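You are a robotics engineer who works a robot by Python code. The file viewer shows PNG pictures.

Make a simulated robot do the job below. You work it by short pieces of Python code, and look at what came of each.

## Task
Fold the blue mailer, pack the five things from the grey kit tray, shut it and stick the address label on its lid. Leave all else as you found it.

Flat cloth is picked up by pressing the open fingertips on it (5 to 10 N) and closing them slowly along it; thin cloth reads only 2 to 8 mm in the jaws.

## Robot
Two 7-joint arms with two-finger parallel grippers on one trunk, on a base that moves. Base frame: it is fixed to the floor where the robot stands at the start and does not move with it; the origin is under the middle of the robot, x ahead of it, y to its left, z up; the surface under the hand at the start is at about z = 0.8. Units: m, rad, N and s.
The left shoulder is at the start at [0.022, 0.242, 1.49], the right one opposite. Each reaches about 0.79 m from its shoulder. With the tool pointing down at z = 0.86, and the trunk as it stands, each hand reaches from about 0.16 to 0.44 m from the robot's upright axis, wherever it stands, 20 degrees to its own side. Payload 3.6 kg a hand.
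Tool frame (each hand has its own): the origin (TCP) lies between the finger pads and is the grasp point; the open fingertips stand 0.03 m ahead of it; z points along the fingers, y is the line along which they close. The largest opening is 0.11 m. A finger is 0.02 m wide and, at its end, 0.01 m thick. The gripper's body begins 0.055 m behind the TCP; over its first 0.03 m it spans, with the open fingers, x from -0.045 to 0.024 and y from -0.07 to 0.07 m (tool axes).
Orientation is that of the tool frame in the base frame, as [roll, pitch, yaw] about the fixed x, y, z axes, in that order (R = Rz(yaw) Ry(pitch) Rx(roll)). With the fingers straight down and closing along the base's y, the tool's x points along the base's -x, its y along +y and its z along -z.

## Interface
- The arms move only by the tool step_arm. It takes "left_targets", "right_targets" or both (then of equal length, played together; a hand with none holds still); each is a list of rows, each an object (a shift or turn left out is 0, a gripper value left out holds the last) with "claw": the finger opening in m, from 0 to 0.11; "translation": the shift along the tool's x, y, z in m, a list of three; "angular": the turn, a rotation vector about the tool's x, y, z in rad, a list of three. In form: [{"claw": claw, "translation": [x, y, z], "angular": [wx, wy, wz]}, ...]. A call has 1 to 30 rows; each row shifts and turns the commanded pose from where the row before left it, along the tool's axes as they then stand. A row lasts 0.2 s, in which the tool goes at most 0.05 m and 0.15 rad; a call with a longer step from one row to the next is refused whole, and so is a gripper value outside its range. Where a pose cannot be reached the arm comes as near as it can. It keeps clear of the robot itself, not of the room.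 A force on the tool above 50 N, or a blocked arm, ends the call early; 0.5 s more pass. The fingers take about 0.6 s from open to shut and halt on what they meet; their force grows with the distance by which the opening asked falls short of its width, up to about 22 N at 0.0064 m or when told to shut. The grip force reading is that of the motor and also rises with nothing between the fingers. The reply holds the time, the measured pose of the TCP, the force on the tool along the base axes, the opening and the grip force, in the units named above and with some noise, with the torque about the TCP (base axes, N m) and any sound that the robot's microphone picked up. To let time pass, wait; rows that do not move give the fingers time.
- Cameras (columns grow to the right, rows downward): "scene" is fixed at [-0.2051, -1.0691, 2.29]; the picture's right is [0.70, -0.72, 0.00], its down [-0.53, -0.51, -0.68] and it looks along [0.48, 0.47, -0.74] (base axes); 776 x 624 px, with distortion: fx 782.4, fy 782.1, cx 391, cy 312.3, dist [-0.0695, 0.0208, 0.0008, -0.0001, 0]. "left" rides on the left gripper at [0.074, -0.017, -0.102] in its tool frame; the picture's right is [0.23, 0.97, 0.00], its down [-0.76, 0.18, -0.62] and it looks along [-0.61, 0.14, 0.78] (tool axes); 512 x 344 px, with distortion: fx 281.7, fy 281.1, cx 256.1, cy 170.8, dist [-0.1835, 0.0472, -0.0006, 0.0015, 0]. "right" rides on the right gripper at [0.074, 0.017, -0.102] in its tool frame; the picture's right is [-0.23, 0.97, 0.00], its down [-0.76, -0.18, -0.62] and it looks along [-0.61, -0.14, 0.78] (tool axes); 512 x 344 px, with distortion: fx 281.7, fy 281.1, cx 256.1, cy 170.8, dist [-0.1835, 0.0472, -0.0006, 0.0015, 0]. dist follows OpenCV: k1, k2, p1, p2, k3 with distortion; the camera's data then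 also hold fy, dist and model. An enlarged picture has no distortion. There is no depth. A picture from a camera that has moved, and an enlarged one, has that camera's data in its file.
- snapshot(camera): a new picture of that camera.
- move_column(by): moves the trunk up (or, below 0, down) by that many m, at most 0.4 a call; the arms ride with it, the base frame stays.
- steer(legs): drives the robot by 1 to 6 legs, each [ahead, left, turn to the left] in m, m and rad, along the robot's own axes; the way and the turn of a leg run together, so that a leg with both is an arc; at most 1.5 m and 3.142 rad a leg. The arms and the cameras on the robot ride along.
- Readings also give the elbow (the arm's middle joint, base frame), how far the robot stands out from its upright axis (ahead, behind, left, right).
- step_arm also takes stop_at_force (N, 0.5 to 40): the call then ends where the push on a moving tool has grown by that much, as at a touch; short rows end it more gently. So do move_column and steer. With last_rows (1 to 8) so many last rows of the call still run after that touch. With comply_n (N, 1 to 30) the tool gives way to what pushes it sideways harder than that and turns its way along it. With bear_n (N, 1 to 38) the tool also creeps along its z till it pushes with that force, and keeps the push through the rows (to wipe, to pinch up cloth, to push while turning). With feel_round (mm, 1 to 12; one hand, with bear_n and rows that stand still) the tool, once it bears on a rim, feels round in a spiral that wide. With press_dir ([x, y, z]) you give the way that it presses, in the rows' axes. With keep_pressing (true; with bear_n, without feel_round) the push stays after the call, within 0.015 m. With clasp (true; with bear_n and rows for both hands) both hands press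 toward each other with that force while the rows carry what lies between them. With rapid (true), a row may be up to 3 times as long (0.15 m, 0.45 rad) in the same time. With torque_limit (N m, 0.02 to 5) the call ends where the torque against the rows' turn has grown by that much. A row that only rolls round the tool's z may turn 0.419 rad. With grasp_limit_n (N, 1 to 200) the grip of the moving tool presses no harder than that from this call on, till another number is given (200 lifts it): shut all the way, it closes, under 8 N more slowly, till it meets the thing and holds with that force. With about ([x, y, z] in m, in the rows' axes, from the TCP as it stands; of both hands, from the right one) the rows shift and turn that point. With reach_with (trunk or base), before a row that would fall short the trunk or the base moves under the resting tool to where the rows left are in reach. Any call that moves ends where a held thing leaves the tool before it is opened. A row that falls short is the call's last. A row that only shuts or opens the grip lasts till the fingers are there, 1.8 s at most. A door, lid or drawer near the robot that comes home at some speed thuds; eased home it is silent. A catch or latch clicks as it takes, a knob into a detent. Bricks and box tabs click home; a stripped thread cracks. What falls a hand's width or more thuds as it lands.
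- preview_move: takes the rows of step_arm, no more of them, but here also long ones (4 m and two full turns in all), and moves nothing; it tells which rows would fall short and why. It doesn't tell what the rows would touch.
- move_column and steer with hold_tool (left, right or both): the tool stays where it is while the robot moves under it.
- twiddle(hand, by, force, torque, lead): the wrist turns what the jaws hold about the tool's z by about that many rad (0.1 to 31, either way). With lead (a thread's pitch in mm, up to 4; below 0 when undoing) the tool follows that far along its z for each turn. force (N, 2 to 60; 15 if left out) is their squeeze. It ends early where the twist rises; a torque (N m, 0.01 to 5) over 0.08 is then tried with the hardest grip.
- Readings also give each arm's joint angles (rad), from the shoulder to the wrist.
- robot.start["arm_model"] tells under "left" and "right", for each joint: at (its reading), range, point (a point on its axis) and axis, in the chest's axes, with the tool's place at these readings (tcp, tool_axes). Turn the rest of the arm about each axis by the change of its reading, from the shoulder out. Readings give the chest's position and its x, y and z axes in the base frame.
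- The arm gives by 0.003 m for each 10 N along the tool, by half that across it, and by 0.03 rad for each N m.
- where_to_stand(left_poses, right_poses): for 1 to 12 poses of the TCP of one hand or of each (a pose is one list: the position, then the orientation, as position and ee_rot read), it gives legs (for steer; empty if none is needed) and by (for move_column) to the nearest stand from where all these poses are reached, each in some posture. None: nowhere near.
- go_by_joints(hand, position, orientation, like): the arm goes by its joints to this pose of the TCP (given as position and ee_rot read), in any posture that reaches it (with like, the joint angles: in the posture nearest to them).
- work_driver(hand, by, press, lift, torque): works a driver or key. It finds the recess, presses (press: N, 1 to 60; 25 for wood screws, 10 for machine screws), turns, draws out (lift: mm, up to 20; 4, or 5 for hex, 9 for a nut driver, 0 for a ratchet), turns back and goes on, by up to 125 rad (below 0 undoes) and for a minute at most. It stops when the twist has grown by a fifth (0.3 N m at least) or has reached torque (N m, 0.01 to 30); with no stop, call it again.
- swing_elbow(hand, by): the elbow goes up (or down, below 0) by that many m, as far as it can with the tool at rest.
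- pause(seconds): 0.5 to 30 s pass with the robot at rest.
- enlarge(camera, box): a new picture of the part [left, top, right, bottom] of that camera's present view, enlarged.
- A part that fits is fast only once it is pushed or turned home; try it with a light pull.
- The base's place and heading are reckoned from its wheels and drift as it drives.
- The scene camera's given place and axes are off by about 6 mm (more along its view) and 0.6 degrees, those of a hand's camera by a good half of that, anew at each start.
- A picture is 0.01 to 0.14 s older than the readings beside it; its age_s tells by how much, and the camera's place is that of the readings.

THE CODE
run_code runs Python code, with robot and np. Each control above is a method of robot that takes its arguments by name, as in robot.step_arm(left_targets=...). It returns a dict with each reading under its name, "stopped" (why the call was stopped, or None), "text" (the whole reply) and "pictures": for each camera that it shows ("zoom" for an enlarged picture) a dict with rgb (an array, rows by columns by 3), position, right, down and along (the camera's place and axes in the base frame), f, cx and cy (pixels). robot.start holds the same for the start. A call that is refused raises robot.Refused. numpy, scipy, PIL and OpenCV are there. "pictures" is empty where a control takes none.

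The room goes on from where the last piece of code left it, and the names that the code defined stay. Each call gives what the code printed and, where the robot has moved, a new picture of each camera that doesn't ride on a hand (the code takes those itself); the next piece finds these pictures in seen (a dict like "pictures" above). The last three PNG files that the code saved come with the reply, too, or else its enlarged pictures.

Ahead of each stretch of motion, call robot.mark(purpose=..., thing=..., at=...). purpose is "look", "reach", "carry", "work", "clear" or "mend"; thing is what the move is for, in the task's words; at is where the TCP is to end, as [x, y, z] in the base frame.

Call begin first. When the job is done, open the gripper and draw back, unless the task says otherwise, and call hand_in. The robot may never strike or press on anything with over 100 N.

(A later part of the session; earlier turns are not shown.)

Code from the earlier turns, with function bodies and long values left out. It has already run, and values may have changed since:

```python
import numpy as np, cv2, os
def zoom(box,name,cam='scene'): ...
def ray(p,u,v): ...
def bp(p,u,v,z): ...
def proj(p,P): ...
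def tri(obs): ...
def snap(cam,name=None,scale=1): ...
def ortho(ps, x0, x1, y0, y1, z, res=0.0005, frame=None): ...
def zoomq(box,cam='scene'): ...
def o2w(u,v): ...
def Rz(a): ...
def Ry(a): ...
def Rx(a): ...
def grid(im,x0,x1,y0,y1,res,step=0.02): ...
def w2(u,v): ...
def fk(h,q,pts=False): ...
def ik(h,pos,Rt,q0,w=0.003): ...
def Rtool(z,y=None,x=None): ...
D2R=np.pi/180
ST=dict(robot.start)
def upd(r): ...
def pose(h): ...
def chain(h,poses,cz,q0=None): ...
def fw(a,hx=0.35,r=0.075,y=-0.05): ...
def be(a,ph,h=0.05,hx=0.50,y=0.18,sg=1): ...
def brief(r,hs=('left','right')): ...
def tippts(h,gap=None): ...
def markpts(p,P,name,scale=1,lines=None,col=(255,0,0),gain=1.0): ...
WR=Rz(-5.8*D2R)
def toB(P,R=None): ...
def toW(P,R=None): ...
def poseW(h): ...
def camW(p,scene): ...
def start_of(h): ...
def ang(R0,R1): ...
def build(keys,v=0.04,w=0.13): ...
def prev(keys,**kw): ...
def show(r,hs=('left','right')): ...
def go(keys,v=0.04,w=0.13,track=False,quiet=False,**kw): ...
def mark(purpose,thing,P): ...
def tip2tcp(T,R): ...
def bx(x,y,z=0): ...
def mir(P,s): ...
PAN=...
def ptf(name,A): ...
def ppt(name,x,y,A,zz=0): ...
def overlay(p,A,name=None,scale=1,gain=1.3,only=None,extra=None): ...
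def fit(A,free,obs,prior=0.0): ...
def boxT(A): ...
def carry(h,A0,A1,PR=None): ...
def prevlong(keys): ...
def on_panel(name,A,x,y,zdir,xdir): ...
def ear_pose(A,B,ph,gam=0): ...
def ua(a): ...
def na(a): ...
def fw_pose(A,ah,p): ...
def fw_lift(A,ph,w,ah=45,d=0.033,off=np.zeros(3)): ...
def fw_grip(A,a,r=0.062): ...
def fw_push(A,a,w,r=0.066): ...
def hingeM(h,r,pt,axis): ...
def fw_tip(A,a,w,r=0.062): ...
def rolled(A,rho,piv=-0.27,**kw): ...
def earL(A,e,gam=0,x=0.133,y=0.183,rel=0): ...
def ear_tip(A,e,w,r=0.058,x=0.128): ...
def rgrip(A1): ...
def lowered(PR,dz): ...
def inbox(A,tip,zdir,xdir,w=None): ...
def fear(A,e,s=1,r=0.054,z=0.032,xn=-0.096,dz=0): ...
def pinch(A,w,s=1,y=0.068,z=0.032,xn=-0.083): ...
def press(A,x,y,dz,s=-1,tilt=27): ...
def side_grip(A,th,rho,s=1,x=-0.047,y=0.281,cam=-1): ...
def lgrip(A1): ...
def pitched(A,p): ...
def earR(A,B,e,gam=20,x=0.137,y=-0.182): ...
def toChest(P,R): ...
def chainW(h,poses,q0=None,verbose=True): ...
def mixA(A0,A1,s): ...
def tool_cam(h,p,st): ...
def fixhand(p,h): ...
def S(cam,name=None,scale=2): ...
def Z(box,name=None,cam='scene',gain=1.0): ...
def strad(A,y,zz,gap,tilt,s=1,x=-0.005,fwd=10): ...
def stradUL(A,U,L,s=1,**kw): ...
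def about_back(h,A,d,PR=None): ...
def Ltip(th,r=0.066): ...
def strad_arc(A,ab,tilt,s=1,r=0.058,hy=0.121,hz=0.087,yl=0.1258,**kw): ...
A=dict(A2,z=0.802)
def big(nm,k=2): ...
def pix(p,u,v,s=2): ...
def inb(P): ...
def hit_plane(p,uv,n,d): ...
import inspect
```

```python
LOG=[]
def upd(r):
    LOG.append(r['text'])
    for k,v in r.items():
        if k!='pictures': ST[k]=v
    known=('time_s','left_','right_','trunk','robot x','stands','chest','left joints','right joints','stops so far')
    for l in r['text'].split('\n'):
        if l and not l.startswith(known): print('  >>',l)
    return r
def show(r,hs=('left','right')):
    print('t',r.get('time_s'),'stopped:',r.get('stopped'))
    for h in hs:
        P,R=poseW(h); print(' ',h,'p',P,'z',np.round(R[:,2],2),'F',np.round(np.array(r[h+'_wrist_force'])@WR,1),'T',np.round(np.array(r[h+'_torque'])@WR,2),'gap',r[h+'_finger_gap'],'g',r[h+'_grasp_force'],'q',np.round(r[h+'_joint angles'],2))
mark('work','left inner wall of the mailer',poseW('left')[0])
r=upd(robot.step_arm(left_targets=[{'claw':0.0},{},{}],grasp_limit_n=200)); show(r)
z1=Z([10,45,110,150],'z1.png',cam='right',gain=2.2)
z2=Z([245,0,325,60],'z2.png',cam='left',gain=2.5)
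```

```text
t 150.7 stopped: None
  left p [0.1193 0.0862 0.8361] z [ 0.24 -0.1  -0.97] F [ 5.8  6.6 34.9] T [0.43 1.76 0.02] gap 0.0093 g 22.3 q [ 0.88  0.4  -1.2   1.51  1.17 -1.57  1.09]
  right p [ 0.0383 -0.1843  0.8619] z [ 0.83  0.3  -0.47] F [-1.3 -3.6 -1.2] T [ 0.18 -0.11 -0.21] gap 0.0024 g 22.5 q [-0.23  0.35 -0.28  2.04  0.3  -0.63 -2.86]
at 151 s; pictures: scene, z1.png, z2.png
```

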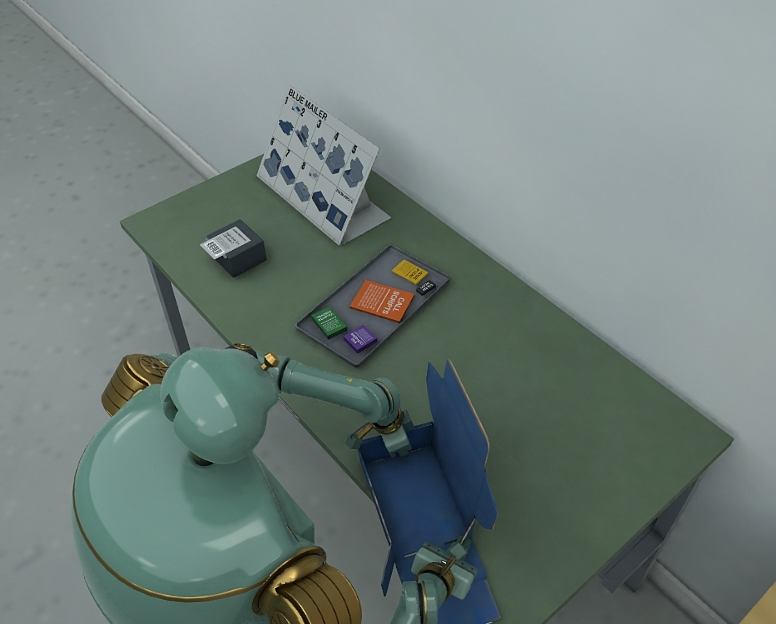

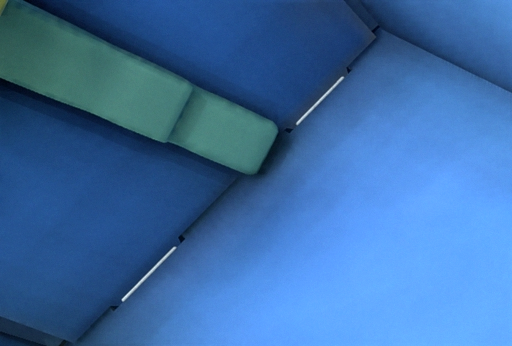

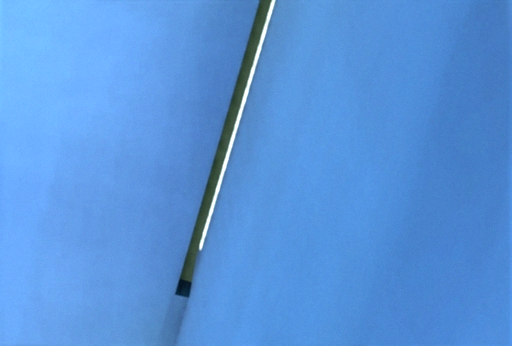

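```python
r=upd(robot.step_arm(left_targets=[{'claw':0.013},{'claw':0.017},{},{}])); show(r)
z1=Z([10,45,110,150],'z1.png',cam='right',gain=2.2)
z2=Z([245,0,325,60],'z2.png',cam='left',gain=2.5)
p=S('left','l.png')
```

```text
t 153.0 stopped: None
  left p [0.1206 0.0864 0.8396] z [ 0.23 -0.1  -0.97] F [-1.1  1.5  2.5] T [-0.02  0.09 -0.03] gap 0.0166 g 0.0 q [ 0.89  0.4  -1.2   1.51  1.19 -1.58  1.08]
  right p [ 0.0401 -0.1842  0.8608] z [ 0.83  0.3  -0.47] F [-0.  -1.9  0.2] T [ 0.18  0.06 -0.09] gap 0.0024 g 21.7 q [-0.23  0.35 -0.28  2.04  0.3  -0.62 -2.86]
at 153 s; pictures: scene, z1.png, z2.png, l.png
```

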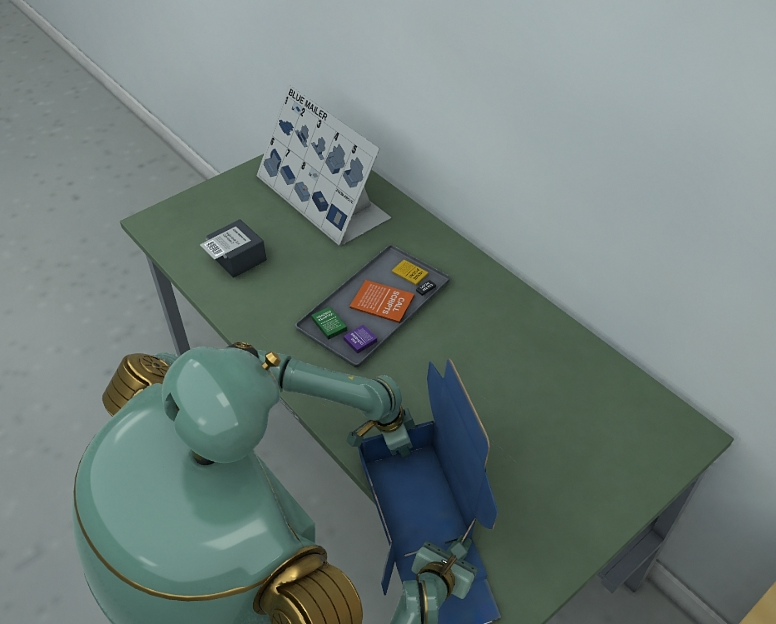

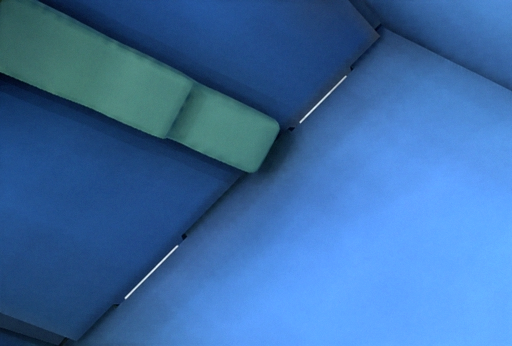

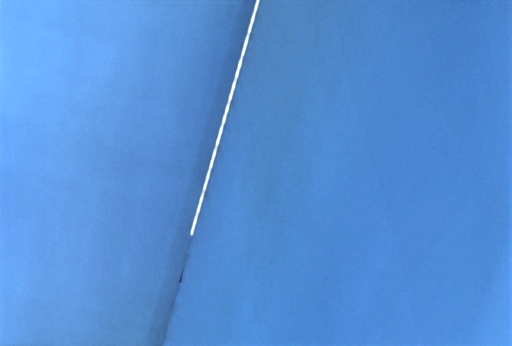

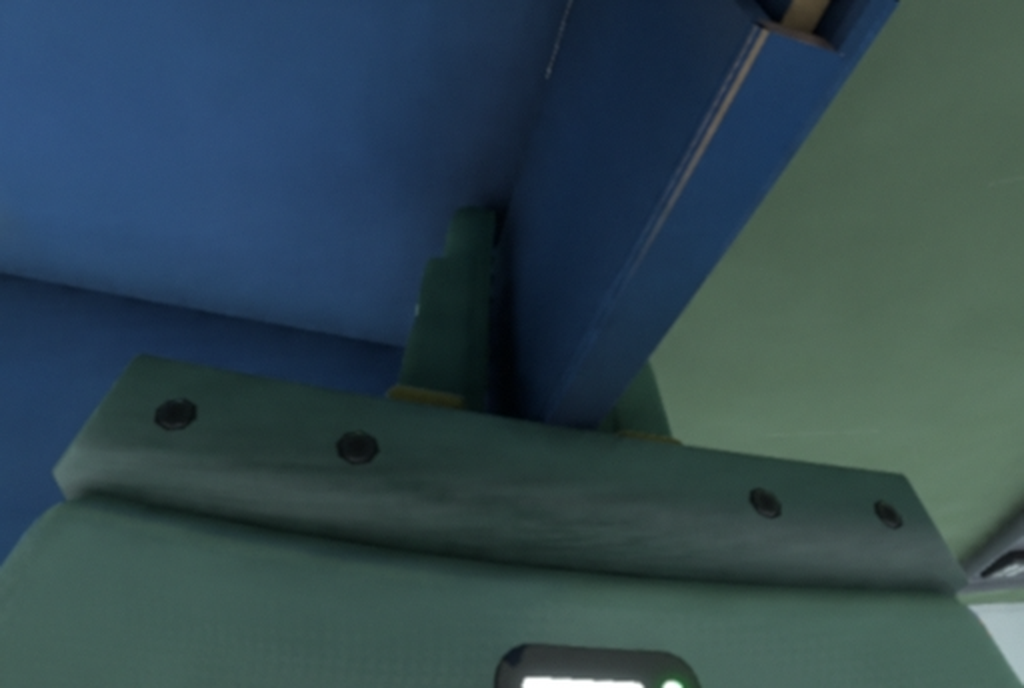

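```python
Rb,tb=boxT(A)
P,R=poseW('left')
print('tcp in box',Rb.T@(P-tb),'\n',np.round(Rb.T@R,3))
print('squeezed tcp in box',Rb.T@(np.array([0.1193,0.0862,0.8361])-tb))
def pts_tool(PR,pts,A=None):
    P,R=PR[0],PR[1]; V=np.array(pts)@R.T+P
    if A is None: return V
    Rb,tb=boxT(A); return (V-tb)@Rb
print('palm edge',pts_tool((P,R),[[0.024,0,-0.055]],A))
z1=Z([55,50,105,95],'z1.png',cam='right',gain=2.2)
z2=Z([12,105,62,150],'z2.png',cam='right',gain=2.2)
z3=Z([420,412,450,436],'z3.png',gain=2.2)
for n in ['z1.png','z2.png']: big(n)
```

```text
tcp in box [0.0086 0.1242 0.0376] 
 [[-0.968  0.01   0.252]
 [ 0.009  1.    -0.009]
 [-0.252 -0.006 -0.968]]
squeezed tcp in box [0.0075 0.1235 0.0341]
palm edge [[-0.0285  0.1249  0.0848]]
at 153 s; pictures: z3.png, z1.png, z2.png
```

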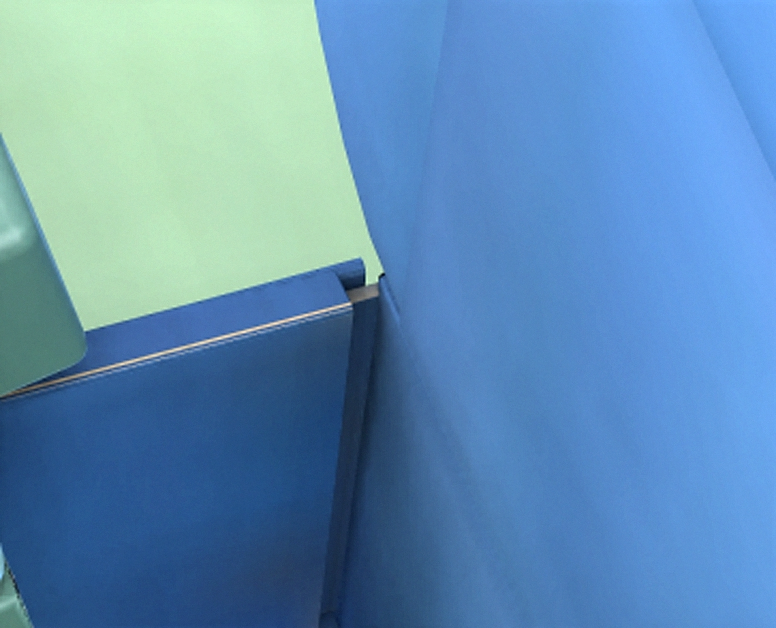

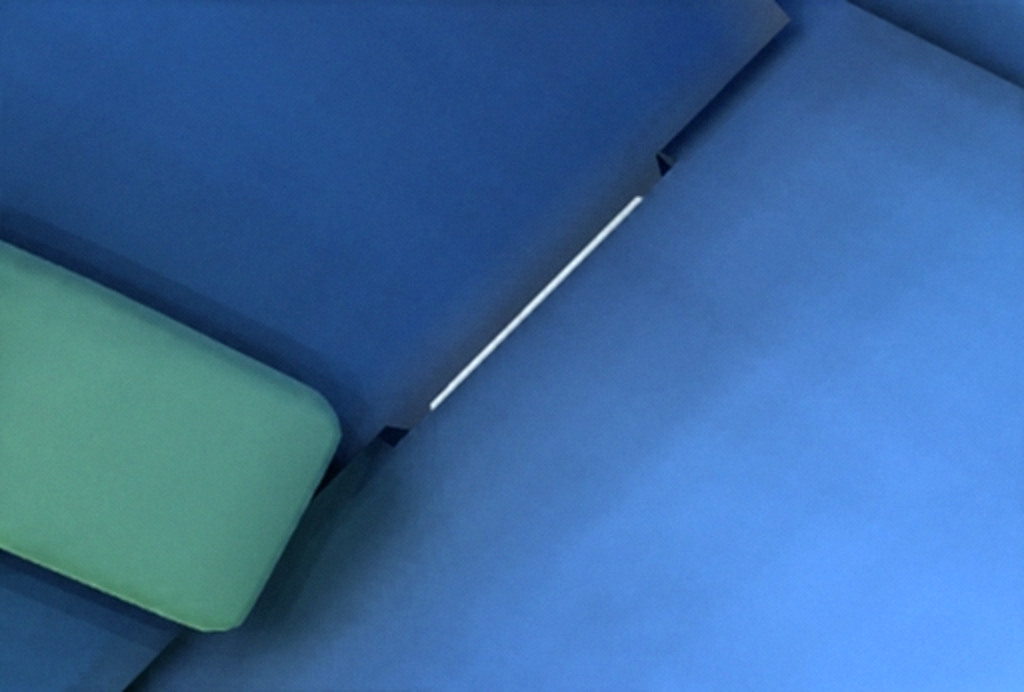

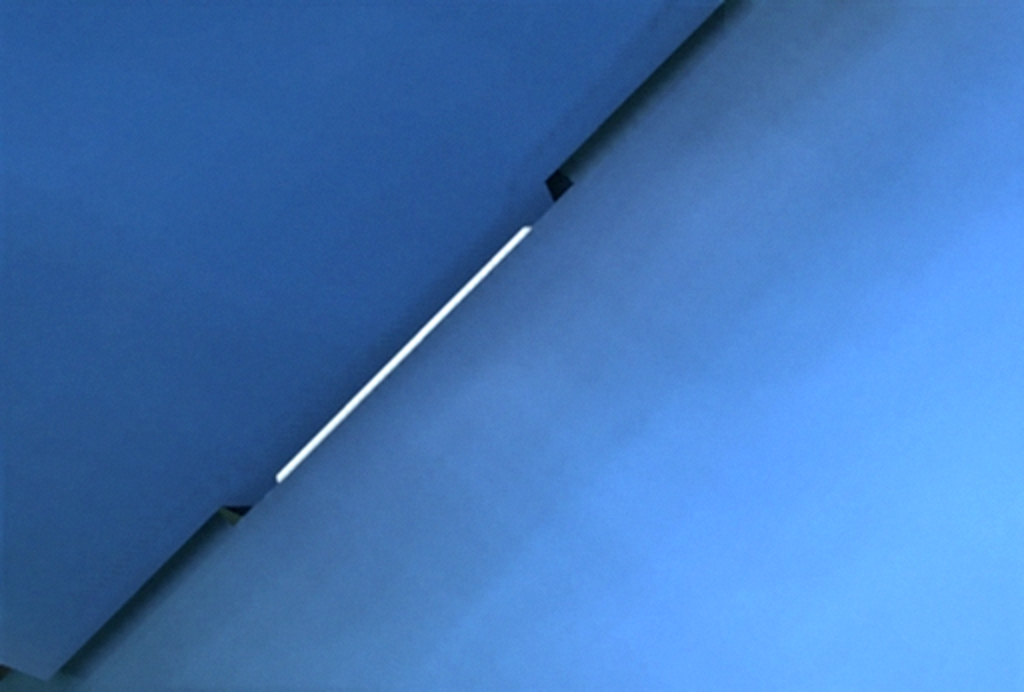

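```python
Rb,tb=boxT(A)
d=Rb@np.array([0,0.0038,0]); A2=dict(A,x=A['x']+d[0],y=A['y']+d[1])
def rollpress(A,t,f,gap,ztop,s=1,x=-0.005,yin=0.1130,yedge=0.1155):
    t*=D2R; f*=D2R
    d=np.array([np.sin(f),s*np.sin(t)*np.cos(f),-np.cos(t)*np.cos(f)])
    yv=np.array([0,np.cos(t),s*np.sin(t)])
    Rt=np.c_[np.cross(yv,d),yv,d]
    tip=np.array([x,s*yin,0])+s*gap/2*yv
    e=tip+Rt@np.array([0.024,0,-0.085]); e=e+yv*(s*yedge-e[1])/yv[1]
    tip[2]+=ztop-e[2]
    R,tt=boxT(A)
    return R@(tip-0.03*d)+tt,R@Rt,gap
K=rollpress(A2,13,20,0.038,0.0855,x=0.0)
print('inner tip corners',pts_tool(K,[[sx*0.01,-0.019-a,0.03] for sx in(-1,1) for a in (0,0.01)],A2).round(4))
print('outer finger root',pts_tool(K,[[0,0.019,-0.055],[0,0.019,0.03]],A2).round(4))
print('cam',pts_tool(K,[[0.074,-0.017,-0.102]],A2).round(4),'body corner',pts_tool(K,[[0.024,-0.07,-0.055]],A2).round(4))
prev([{'left':K}])
```

```text
inner tip corners [[ 0.0094  0.1122  0.0147]
 [ 0.0094  0.1025  0.0125]
 [-0.0094  0.1138  0.008 ]
 [-0.0094  0.104   0.0058]]
outer finger root [[-0.0291  0.1321  0.0977]
 [ 0.      0.15    0.0199]]
cam [[-0.1147  0.0927  0.108 ]] body corner [[-0.0516  0.0472  0.0697]]
rows 2 | every row is in reach
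at 153 s; pictures: scene
```

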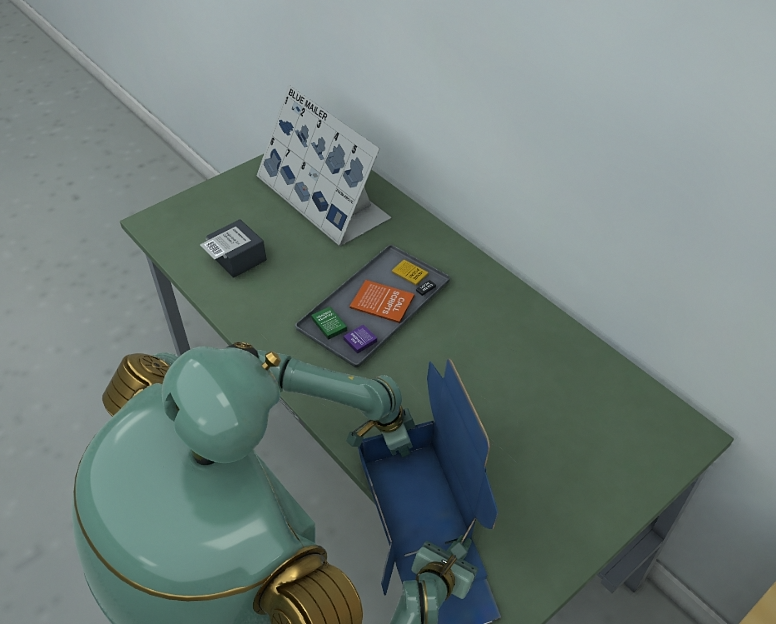

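```python
K=rollpress(A2,13,22,0.038,0.0852,x=0.004)
mark('work','left inner wall of the mailer',K[0])
r=go([{'left':K,'n':4}])
P,R=poseW('left')
r=upd(robot.step_arm(left_targets=[{}]*6,bear_n=36,press_dir=(R.T@np.array([0,0,-1.])).tolist(),keep_pressing=True)); show(r)
print('palm edge',pts_tool(poseW('left'),[[0.024,0.005,-0.055]],A2))
z1=Z([55,50,105,95],'z1.png',cam='right',gain=2.2)
z2=Z([12,105,62,150],'z2.png',cam='right',gain=2.2)
p=S('left','l.png')
```

```text
t 154.1 stopped: None
  left p [0.1085 0.0937 0.8432] z [ 0.41  0.05 -0.91] F [12.3 -0.9 36.9] T [0.18 2.1  0.01] gap 0.0377 g 0.1 q [ 0.83  0.41 -1.26  1.65  0.93 -1.7   1.26]
t 155.6 stopped: None
  left p [0.1082 0.0936 0.8429] z [ 0.41  0.05 -0.91] F [11.6 -0.3 35.7] T [ 0.2   2.01 -0.05] gap 0.0377 g 0.0 q [ 0.83  0.41 -1.26  1.64  0.93 -1.7   1.25]
  right p [ 0.0384 -0.1834  0.8615] z [ 0.83  0.31 -0.47] F [-1.4  2.3 -1.8] T [0.19 0.16 0.19] gap 0.0024 g 22.5 q [-0.22  0.36 -0.29  2.04  0.31 -0.62 -2.86]
palm edge [[-0.0478  0.1182  0.0836]]
at 156 s; pictures: scene, z1.png, z2.png, l.png
```

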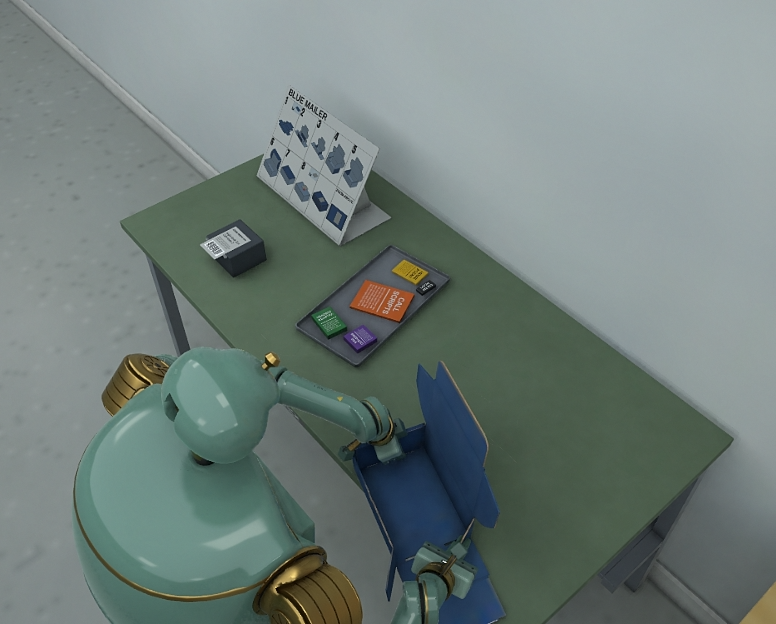

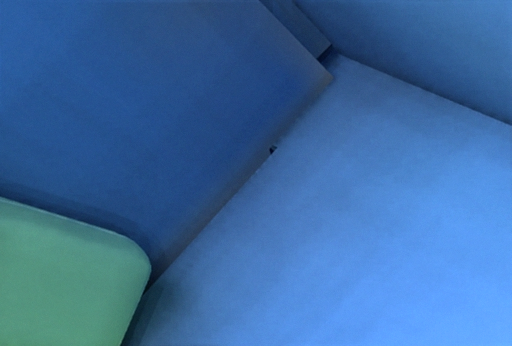

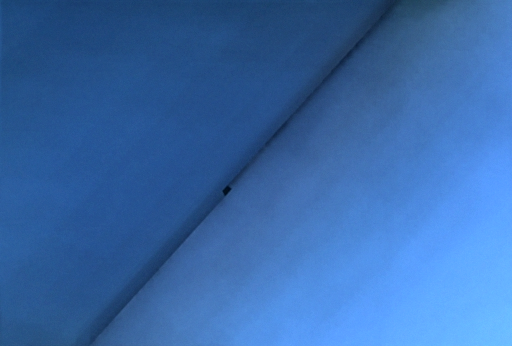

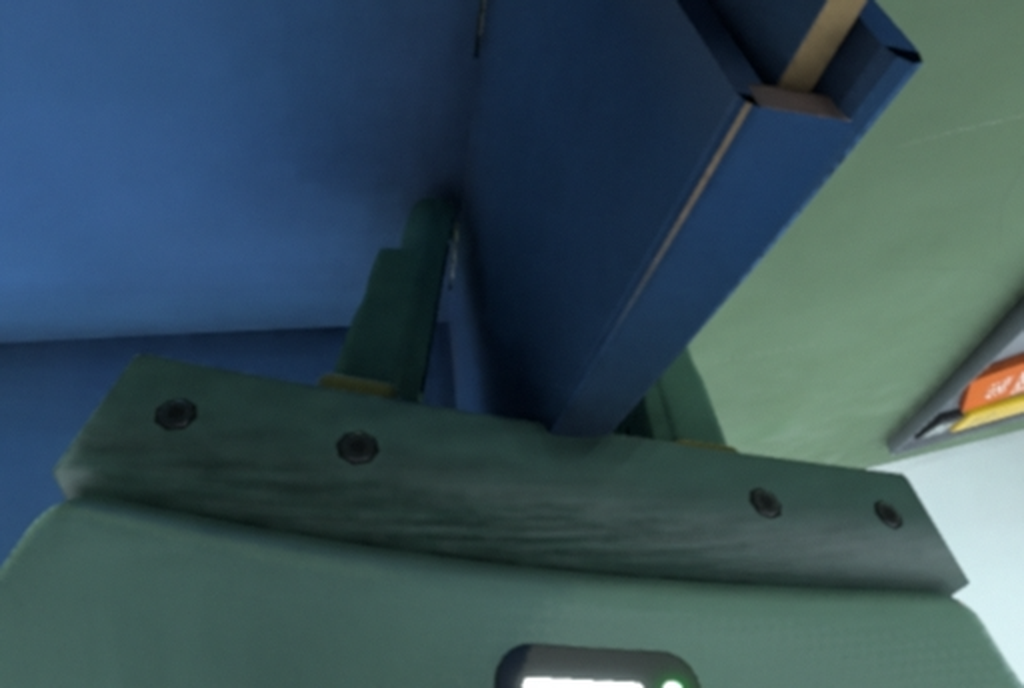

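```python
print(LOG[-2]); print('---'); print(LOG[-1])
z1=Z([0,50,110,165],'z1.png',cam='right',gain=2.2); big('z1.png')
z2=Z([210,0,290,60],'z2.png',cam='left',gain=2.5)
z3=Z([340,400,460,490],'z3.png',gain=1.8)
```

```text
time_s: 154.1
left_position: [0.4874, -0.4177, 0.8432]
left_ee_rot: [2.909, 0.364, 2.571]
left_wrist_force: [12.2, -2.1, 36.9]
left_torque: [0.39, 2.07, 0.01]
left_finger_gap: 0.0377
left_grasp_force: 0.1
left_joint angles: [0.834, 0.407, -1.26, 1.646, 0.93, -1.703, 1.257]
left_elbow: [0.2921, -0.1568, 1.039]
right_position: [0.3896, -0.6863, 0.8613]
right_ee_rot: [-3.098, -1.081, 0.205]
right_wrist_force: [-1.4, 1.9, -1.0]
right_torque: [0.24, 0.12, 0.19]
right_finger_gap: 0.0024
right_grasp_force: 22.0
right_joint angles: [-0.223, 0.361, -0.286, 2.035, 0.314, -0.621, -2.866]
right_elbow: [-0.0481, -0.807, 0.9659]
left joints allow a turn about the tool's z of: [4.887, -2.443]
trunk travel left (down, up): [-0.368, 0.395]
robot x, y, heading: [-0.0028, -0.4625, -0.107]
stands out: [0.513, 0.275, 0.409, 0.412]
chest position: [0.0306, -0.4697, 1.2553]
chest axes: [[0.9903, -0.1038, -0.0923], [0.1042, 0.9946, 0.0005], [0.0917, -0.0101, 0.9957]]
stops so far: 1, the hardest at 52 N
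---
time_s: 155.6
left_position: [0.4871, -0.4178, 0.8429]
left_ee_rot: [2.909, 0.36, 2.57]
left_wrist_force: [11.5, -1.5, 35.7]
left_mean force: [11.63, -1.14, 36.03]
left_still pressing with: 36
left_torque: [0.4, 1.98, -0.05]
left_finger_gap: 0.0377
left_grasp_force: 0.0
left_joint angles: [0.834, 0.407, -1.26, 1.644, 0.934, -1.703, 1.255]
left_elbow: [0.2919, -0.1553, 1.0398]
right_position: [0.3897, -0.6863, 0.8615]
right_ee_rot: [-3.098, -1.081, 0.205]
right_wrist_force: [-1.2, 2.4, -1.8]
right_mean force: [-1.66, 2.04, -1.72]
right_torque: [0.21, 0.14, 0.19]
right_finger_gap: 0.0024
right_grasp_force: 22.5
right_joint angles: [-0.223, 0.361, -0.286, 2.037, 0.314, -0.625, -2.864]
right_elbow: [-0.0481, -0.807, 0.9659]
left joints allow a turn about the tool's z of: [4.887, -2.443]
trunk travel left (down, up): [-0.368, 0.395]
robot x, y, heading: [-0.0028, -0.4625, -0.107]
stands out: [0.512, 0.275, 0.409, 0.412]
chest position: [0.0307, -0.4696, 1.2552]
chest axes: [[0.9903, -0.1037, -0.0924], [0.1042, 0.9946, 0.0004], [0.0919, -0.01, 0.9957]]
stops so far: 1, the hardest at 52 N
at 156 s; pictures: z1.png, z2.png, z3.png
```

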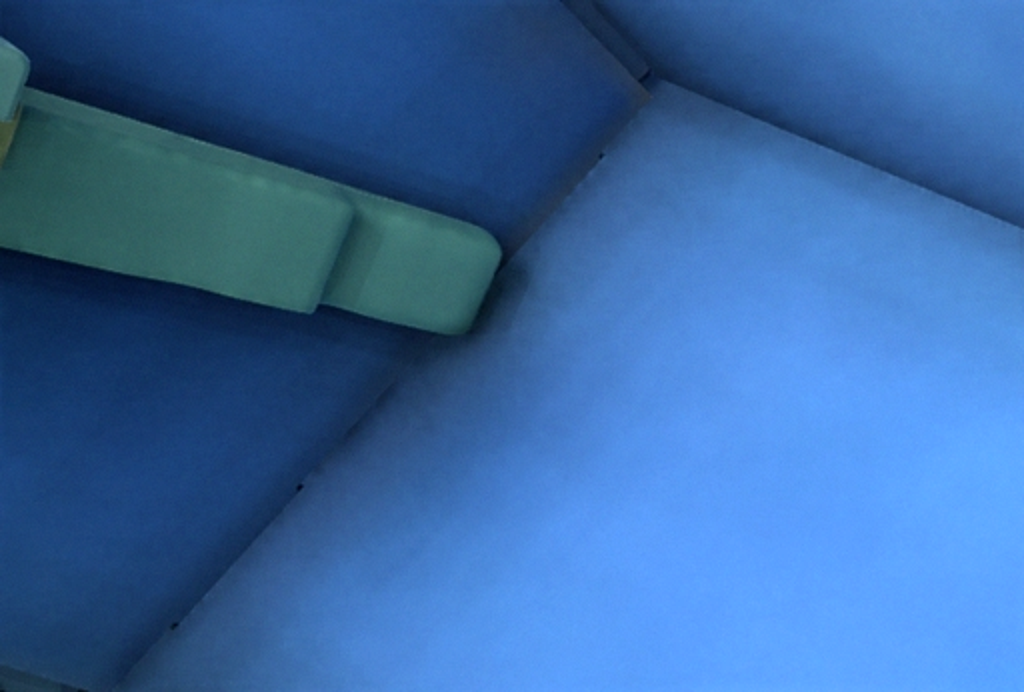

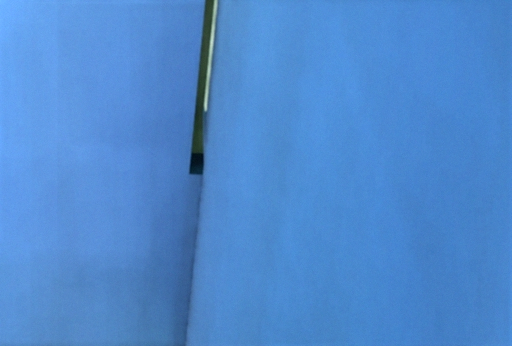

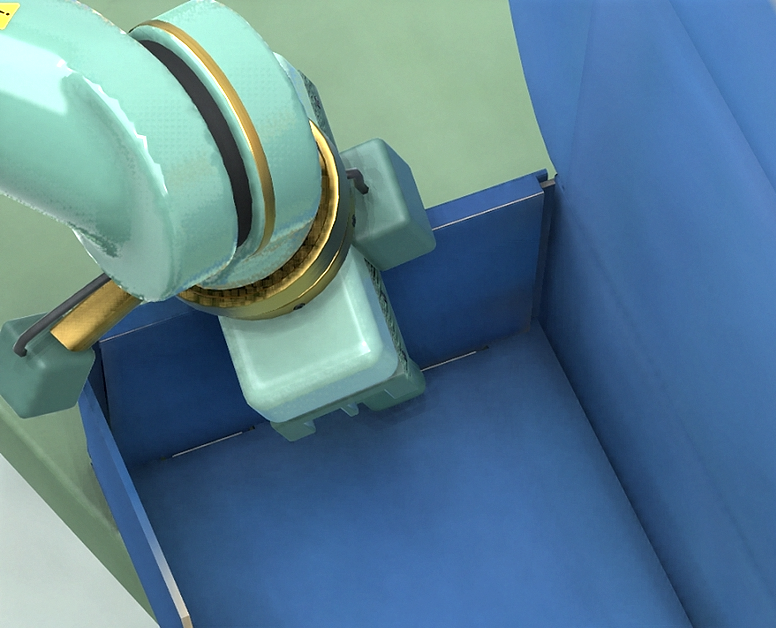

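```python
def unload(h,extra=(0,0,0),n=3,claw=None):
    P,R=poseW(h); F=np.array(ST.get(h+'_wrist_force'))@WR; T=np.array(ST[h+'_torque'])@WR
    Ft=R.T@F; d=Ft*np.array([0.00015,0.00015,0.0003])+R.T@np.array(extra); w=R.T@T*0.03
    return [dict({'translation':(d/n).tolist(),'angular':(w/n).tolist()},**({} if claw is None else {'claw':claw})) for _ in range(n)]
rows=unload('left',extra=(0,0,0.003)); print(rows[0])
r=upd(robot.step_arm(left_targets=rows+[{}])); show(r)
print('palm edge',pts_tool(poseW('left'),[[0.024,0.005,-0.055]],A2))
z1=Z([0,50,110,165],'z1.png',cam='right',gain=2.2); big('z1.png')
p=S('left','l.png')
z3=Z([340,400,460,490],'z3.png',gain=1.8)
```

```text
{'translation': [-0.0014716538835143744, 0.0007995357812419505, -0.003688197159564732], 'angular': [0.007052253551501901, 0.018798518679157866, 0.002274074606225881]}
t 156.5 stopped: None
  left p [0.1037 0.093  0.8407] z [ 0.38  0.05 -0.92] F [ 3.3 -1.8  9.1] T [0.1  0.54 0.04] gap 0.0377 g 0.1 q [ 0.84  0.4  -1.25  1.65  0.98 -1.74  1.26]
  right p [ 0.0391 -0.1828  0.8617] z [ 0.83  0.31 -0.47] F [-1.   2.4 -0.6] T [0.2  0.26 0.21] gap 0.0024 g 21.5 q [-0.22  0.36 -0.28  2.04  0.32 -0.63 -2.86]
palm edge [[-0.0505  0.1163  0.0826]]
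at 157 s; pictures: scene, z1.png, l.png, z3.png
```

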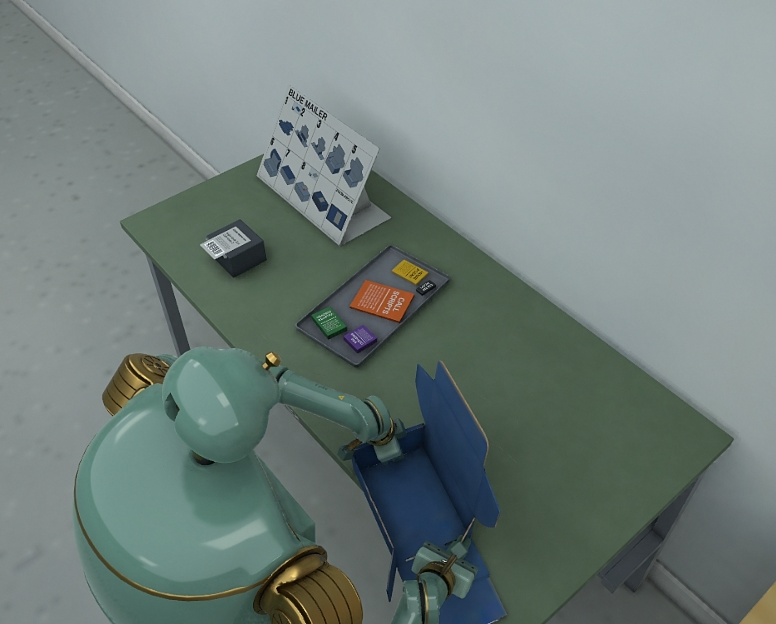

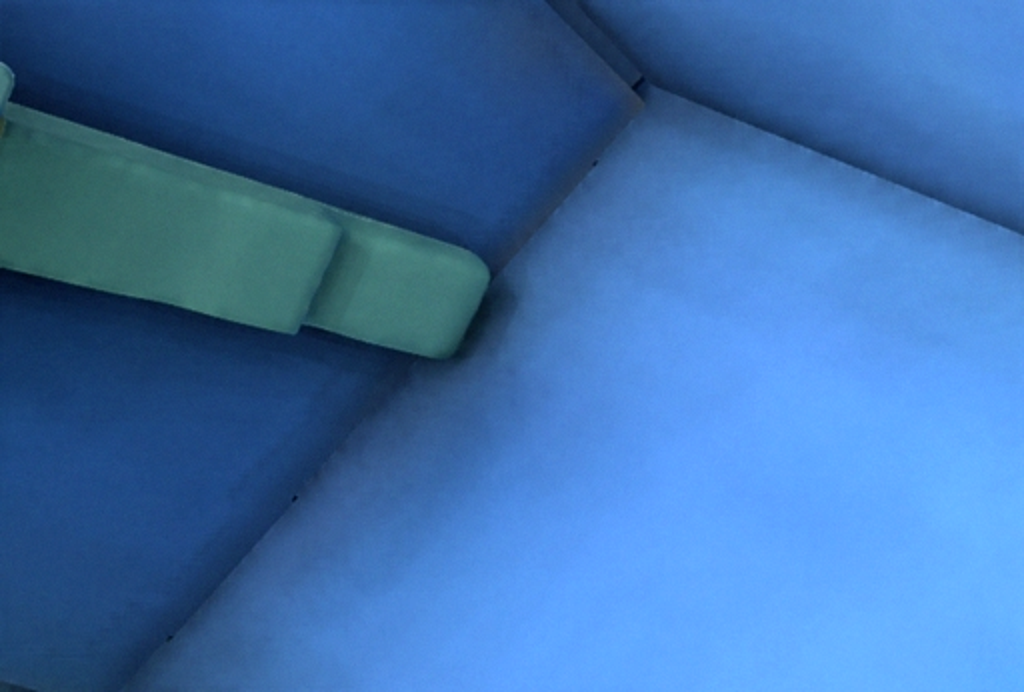

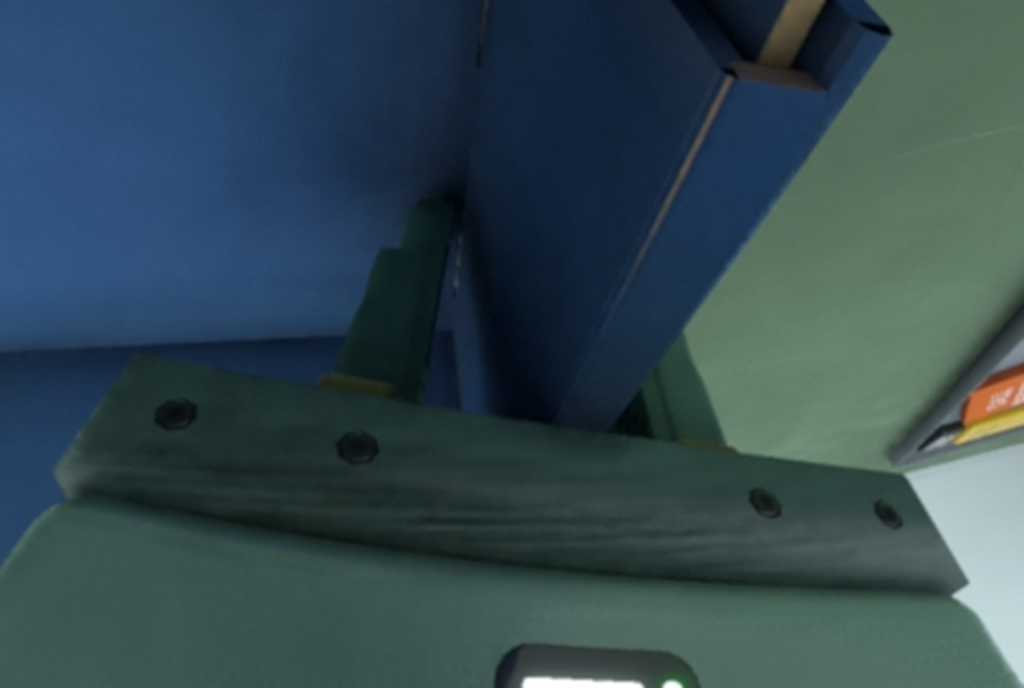

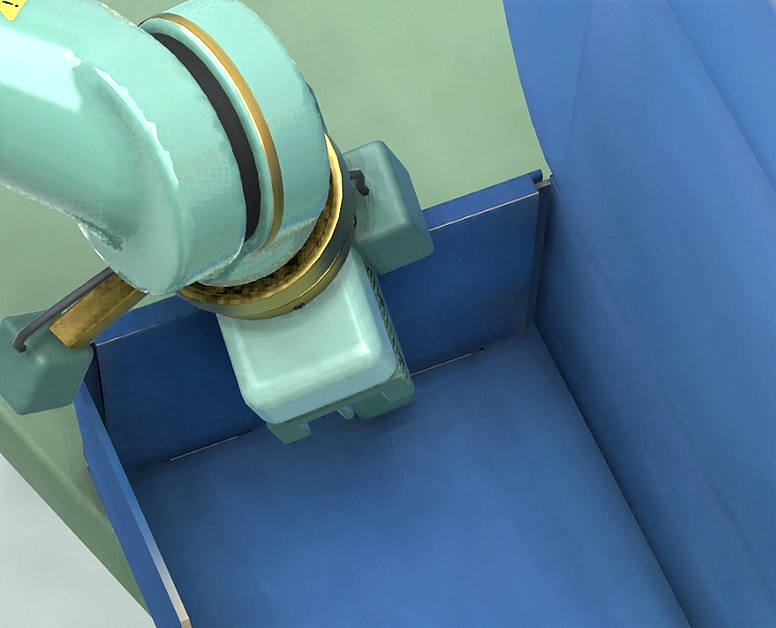

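```python
pl=p
A3=fit(A2,['x','y','yaw'],[(z3,1,168,461,'base',-0.06,0.1145),(z3,1,252,431,'base',-0.026,0.1145),(z3,1,483,348,'base',0.06,0.1145)])
A4=fit(A2,['x','y','yaw'],[(z1,2,170,638,'base',-0.06,0.1145),(z1,2,295,498,'base',-0.026,0.1145),(z1,2,595,163,'base',0.06,0.1145)])
A3.update(sL=92,iL=88,oL=90); A4.update(sL=92,iL=88,oL=90)
zz=Z([330,350,530,624],None); overlay(zz,A3,'o1.png',gain=1.6,scale=2)
overlay(pl,A3,'o2.png',scale=2)
pr=S('right'); overlay(pr,A4,'o3.png',scale=2)
```

```text
{'x': 0.0557, 'y': -0.0244, 'yaw': -17.2893} res mm [-2.1  0.9  1.  -0.4  1.1 -0.6]
{'x': 0.0572, 'y': -0.0234, 'yaw': -17.977} res mm [-1.   1.1  0.5 -0.6  0.4 -0.9]
at 157 s; pictures: o1.png, o2.png, o3.png
```

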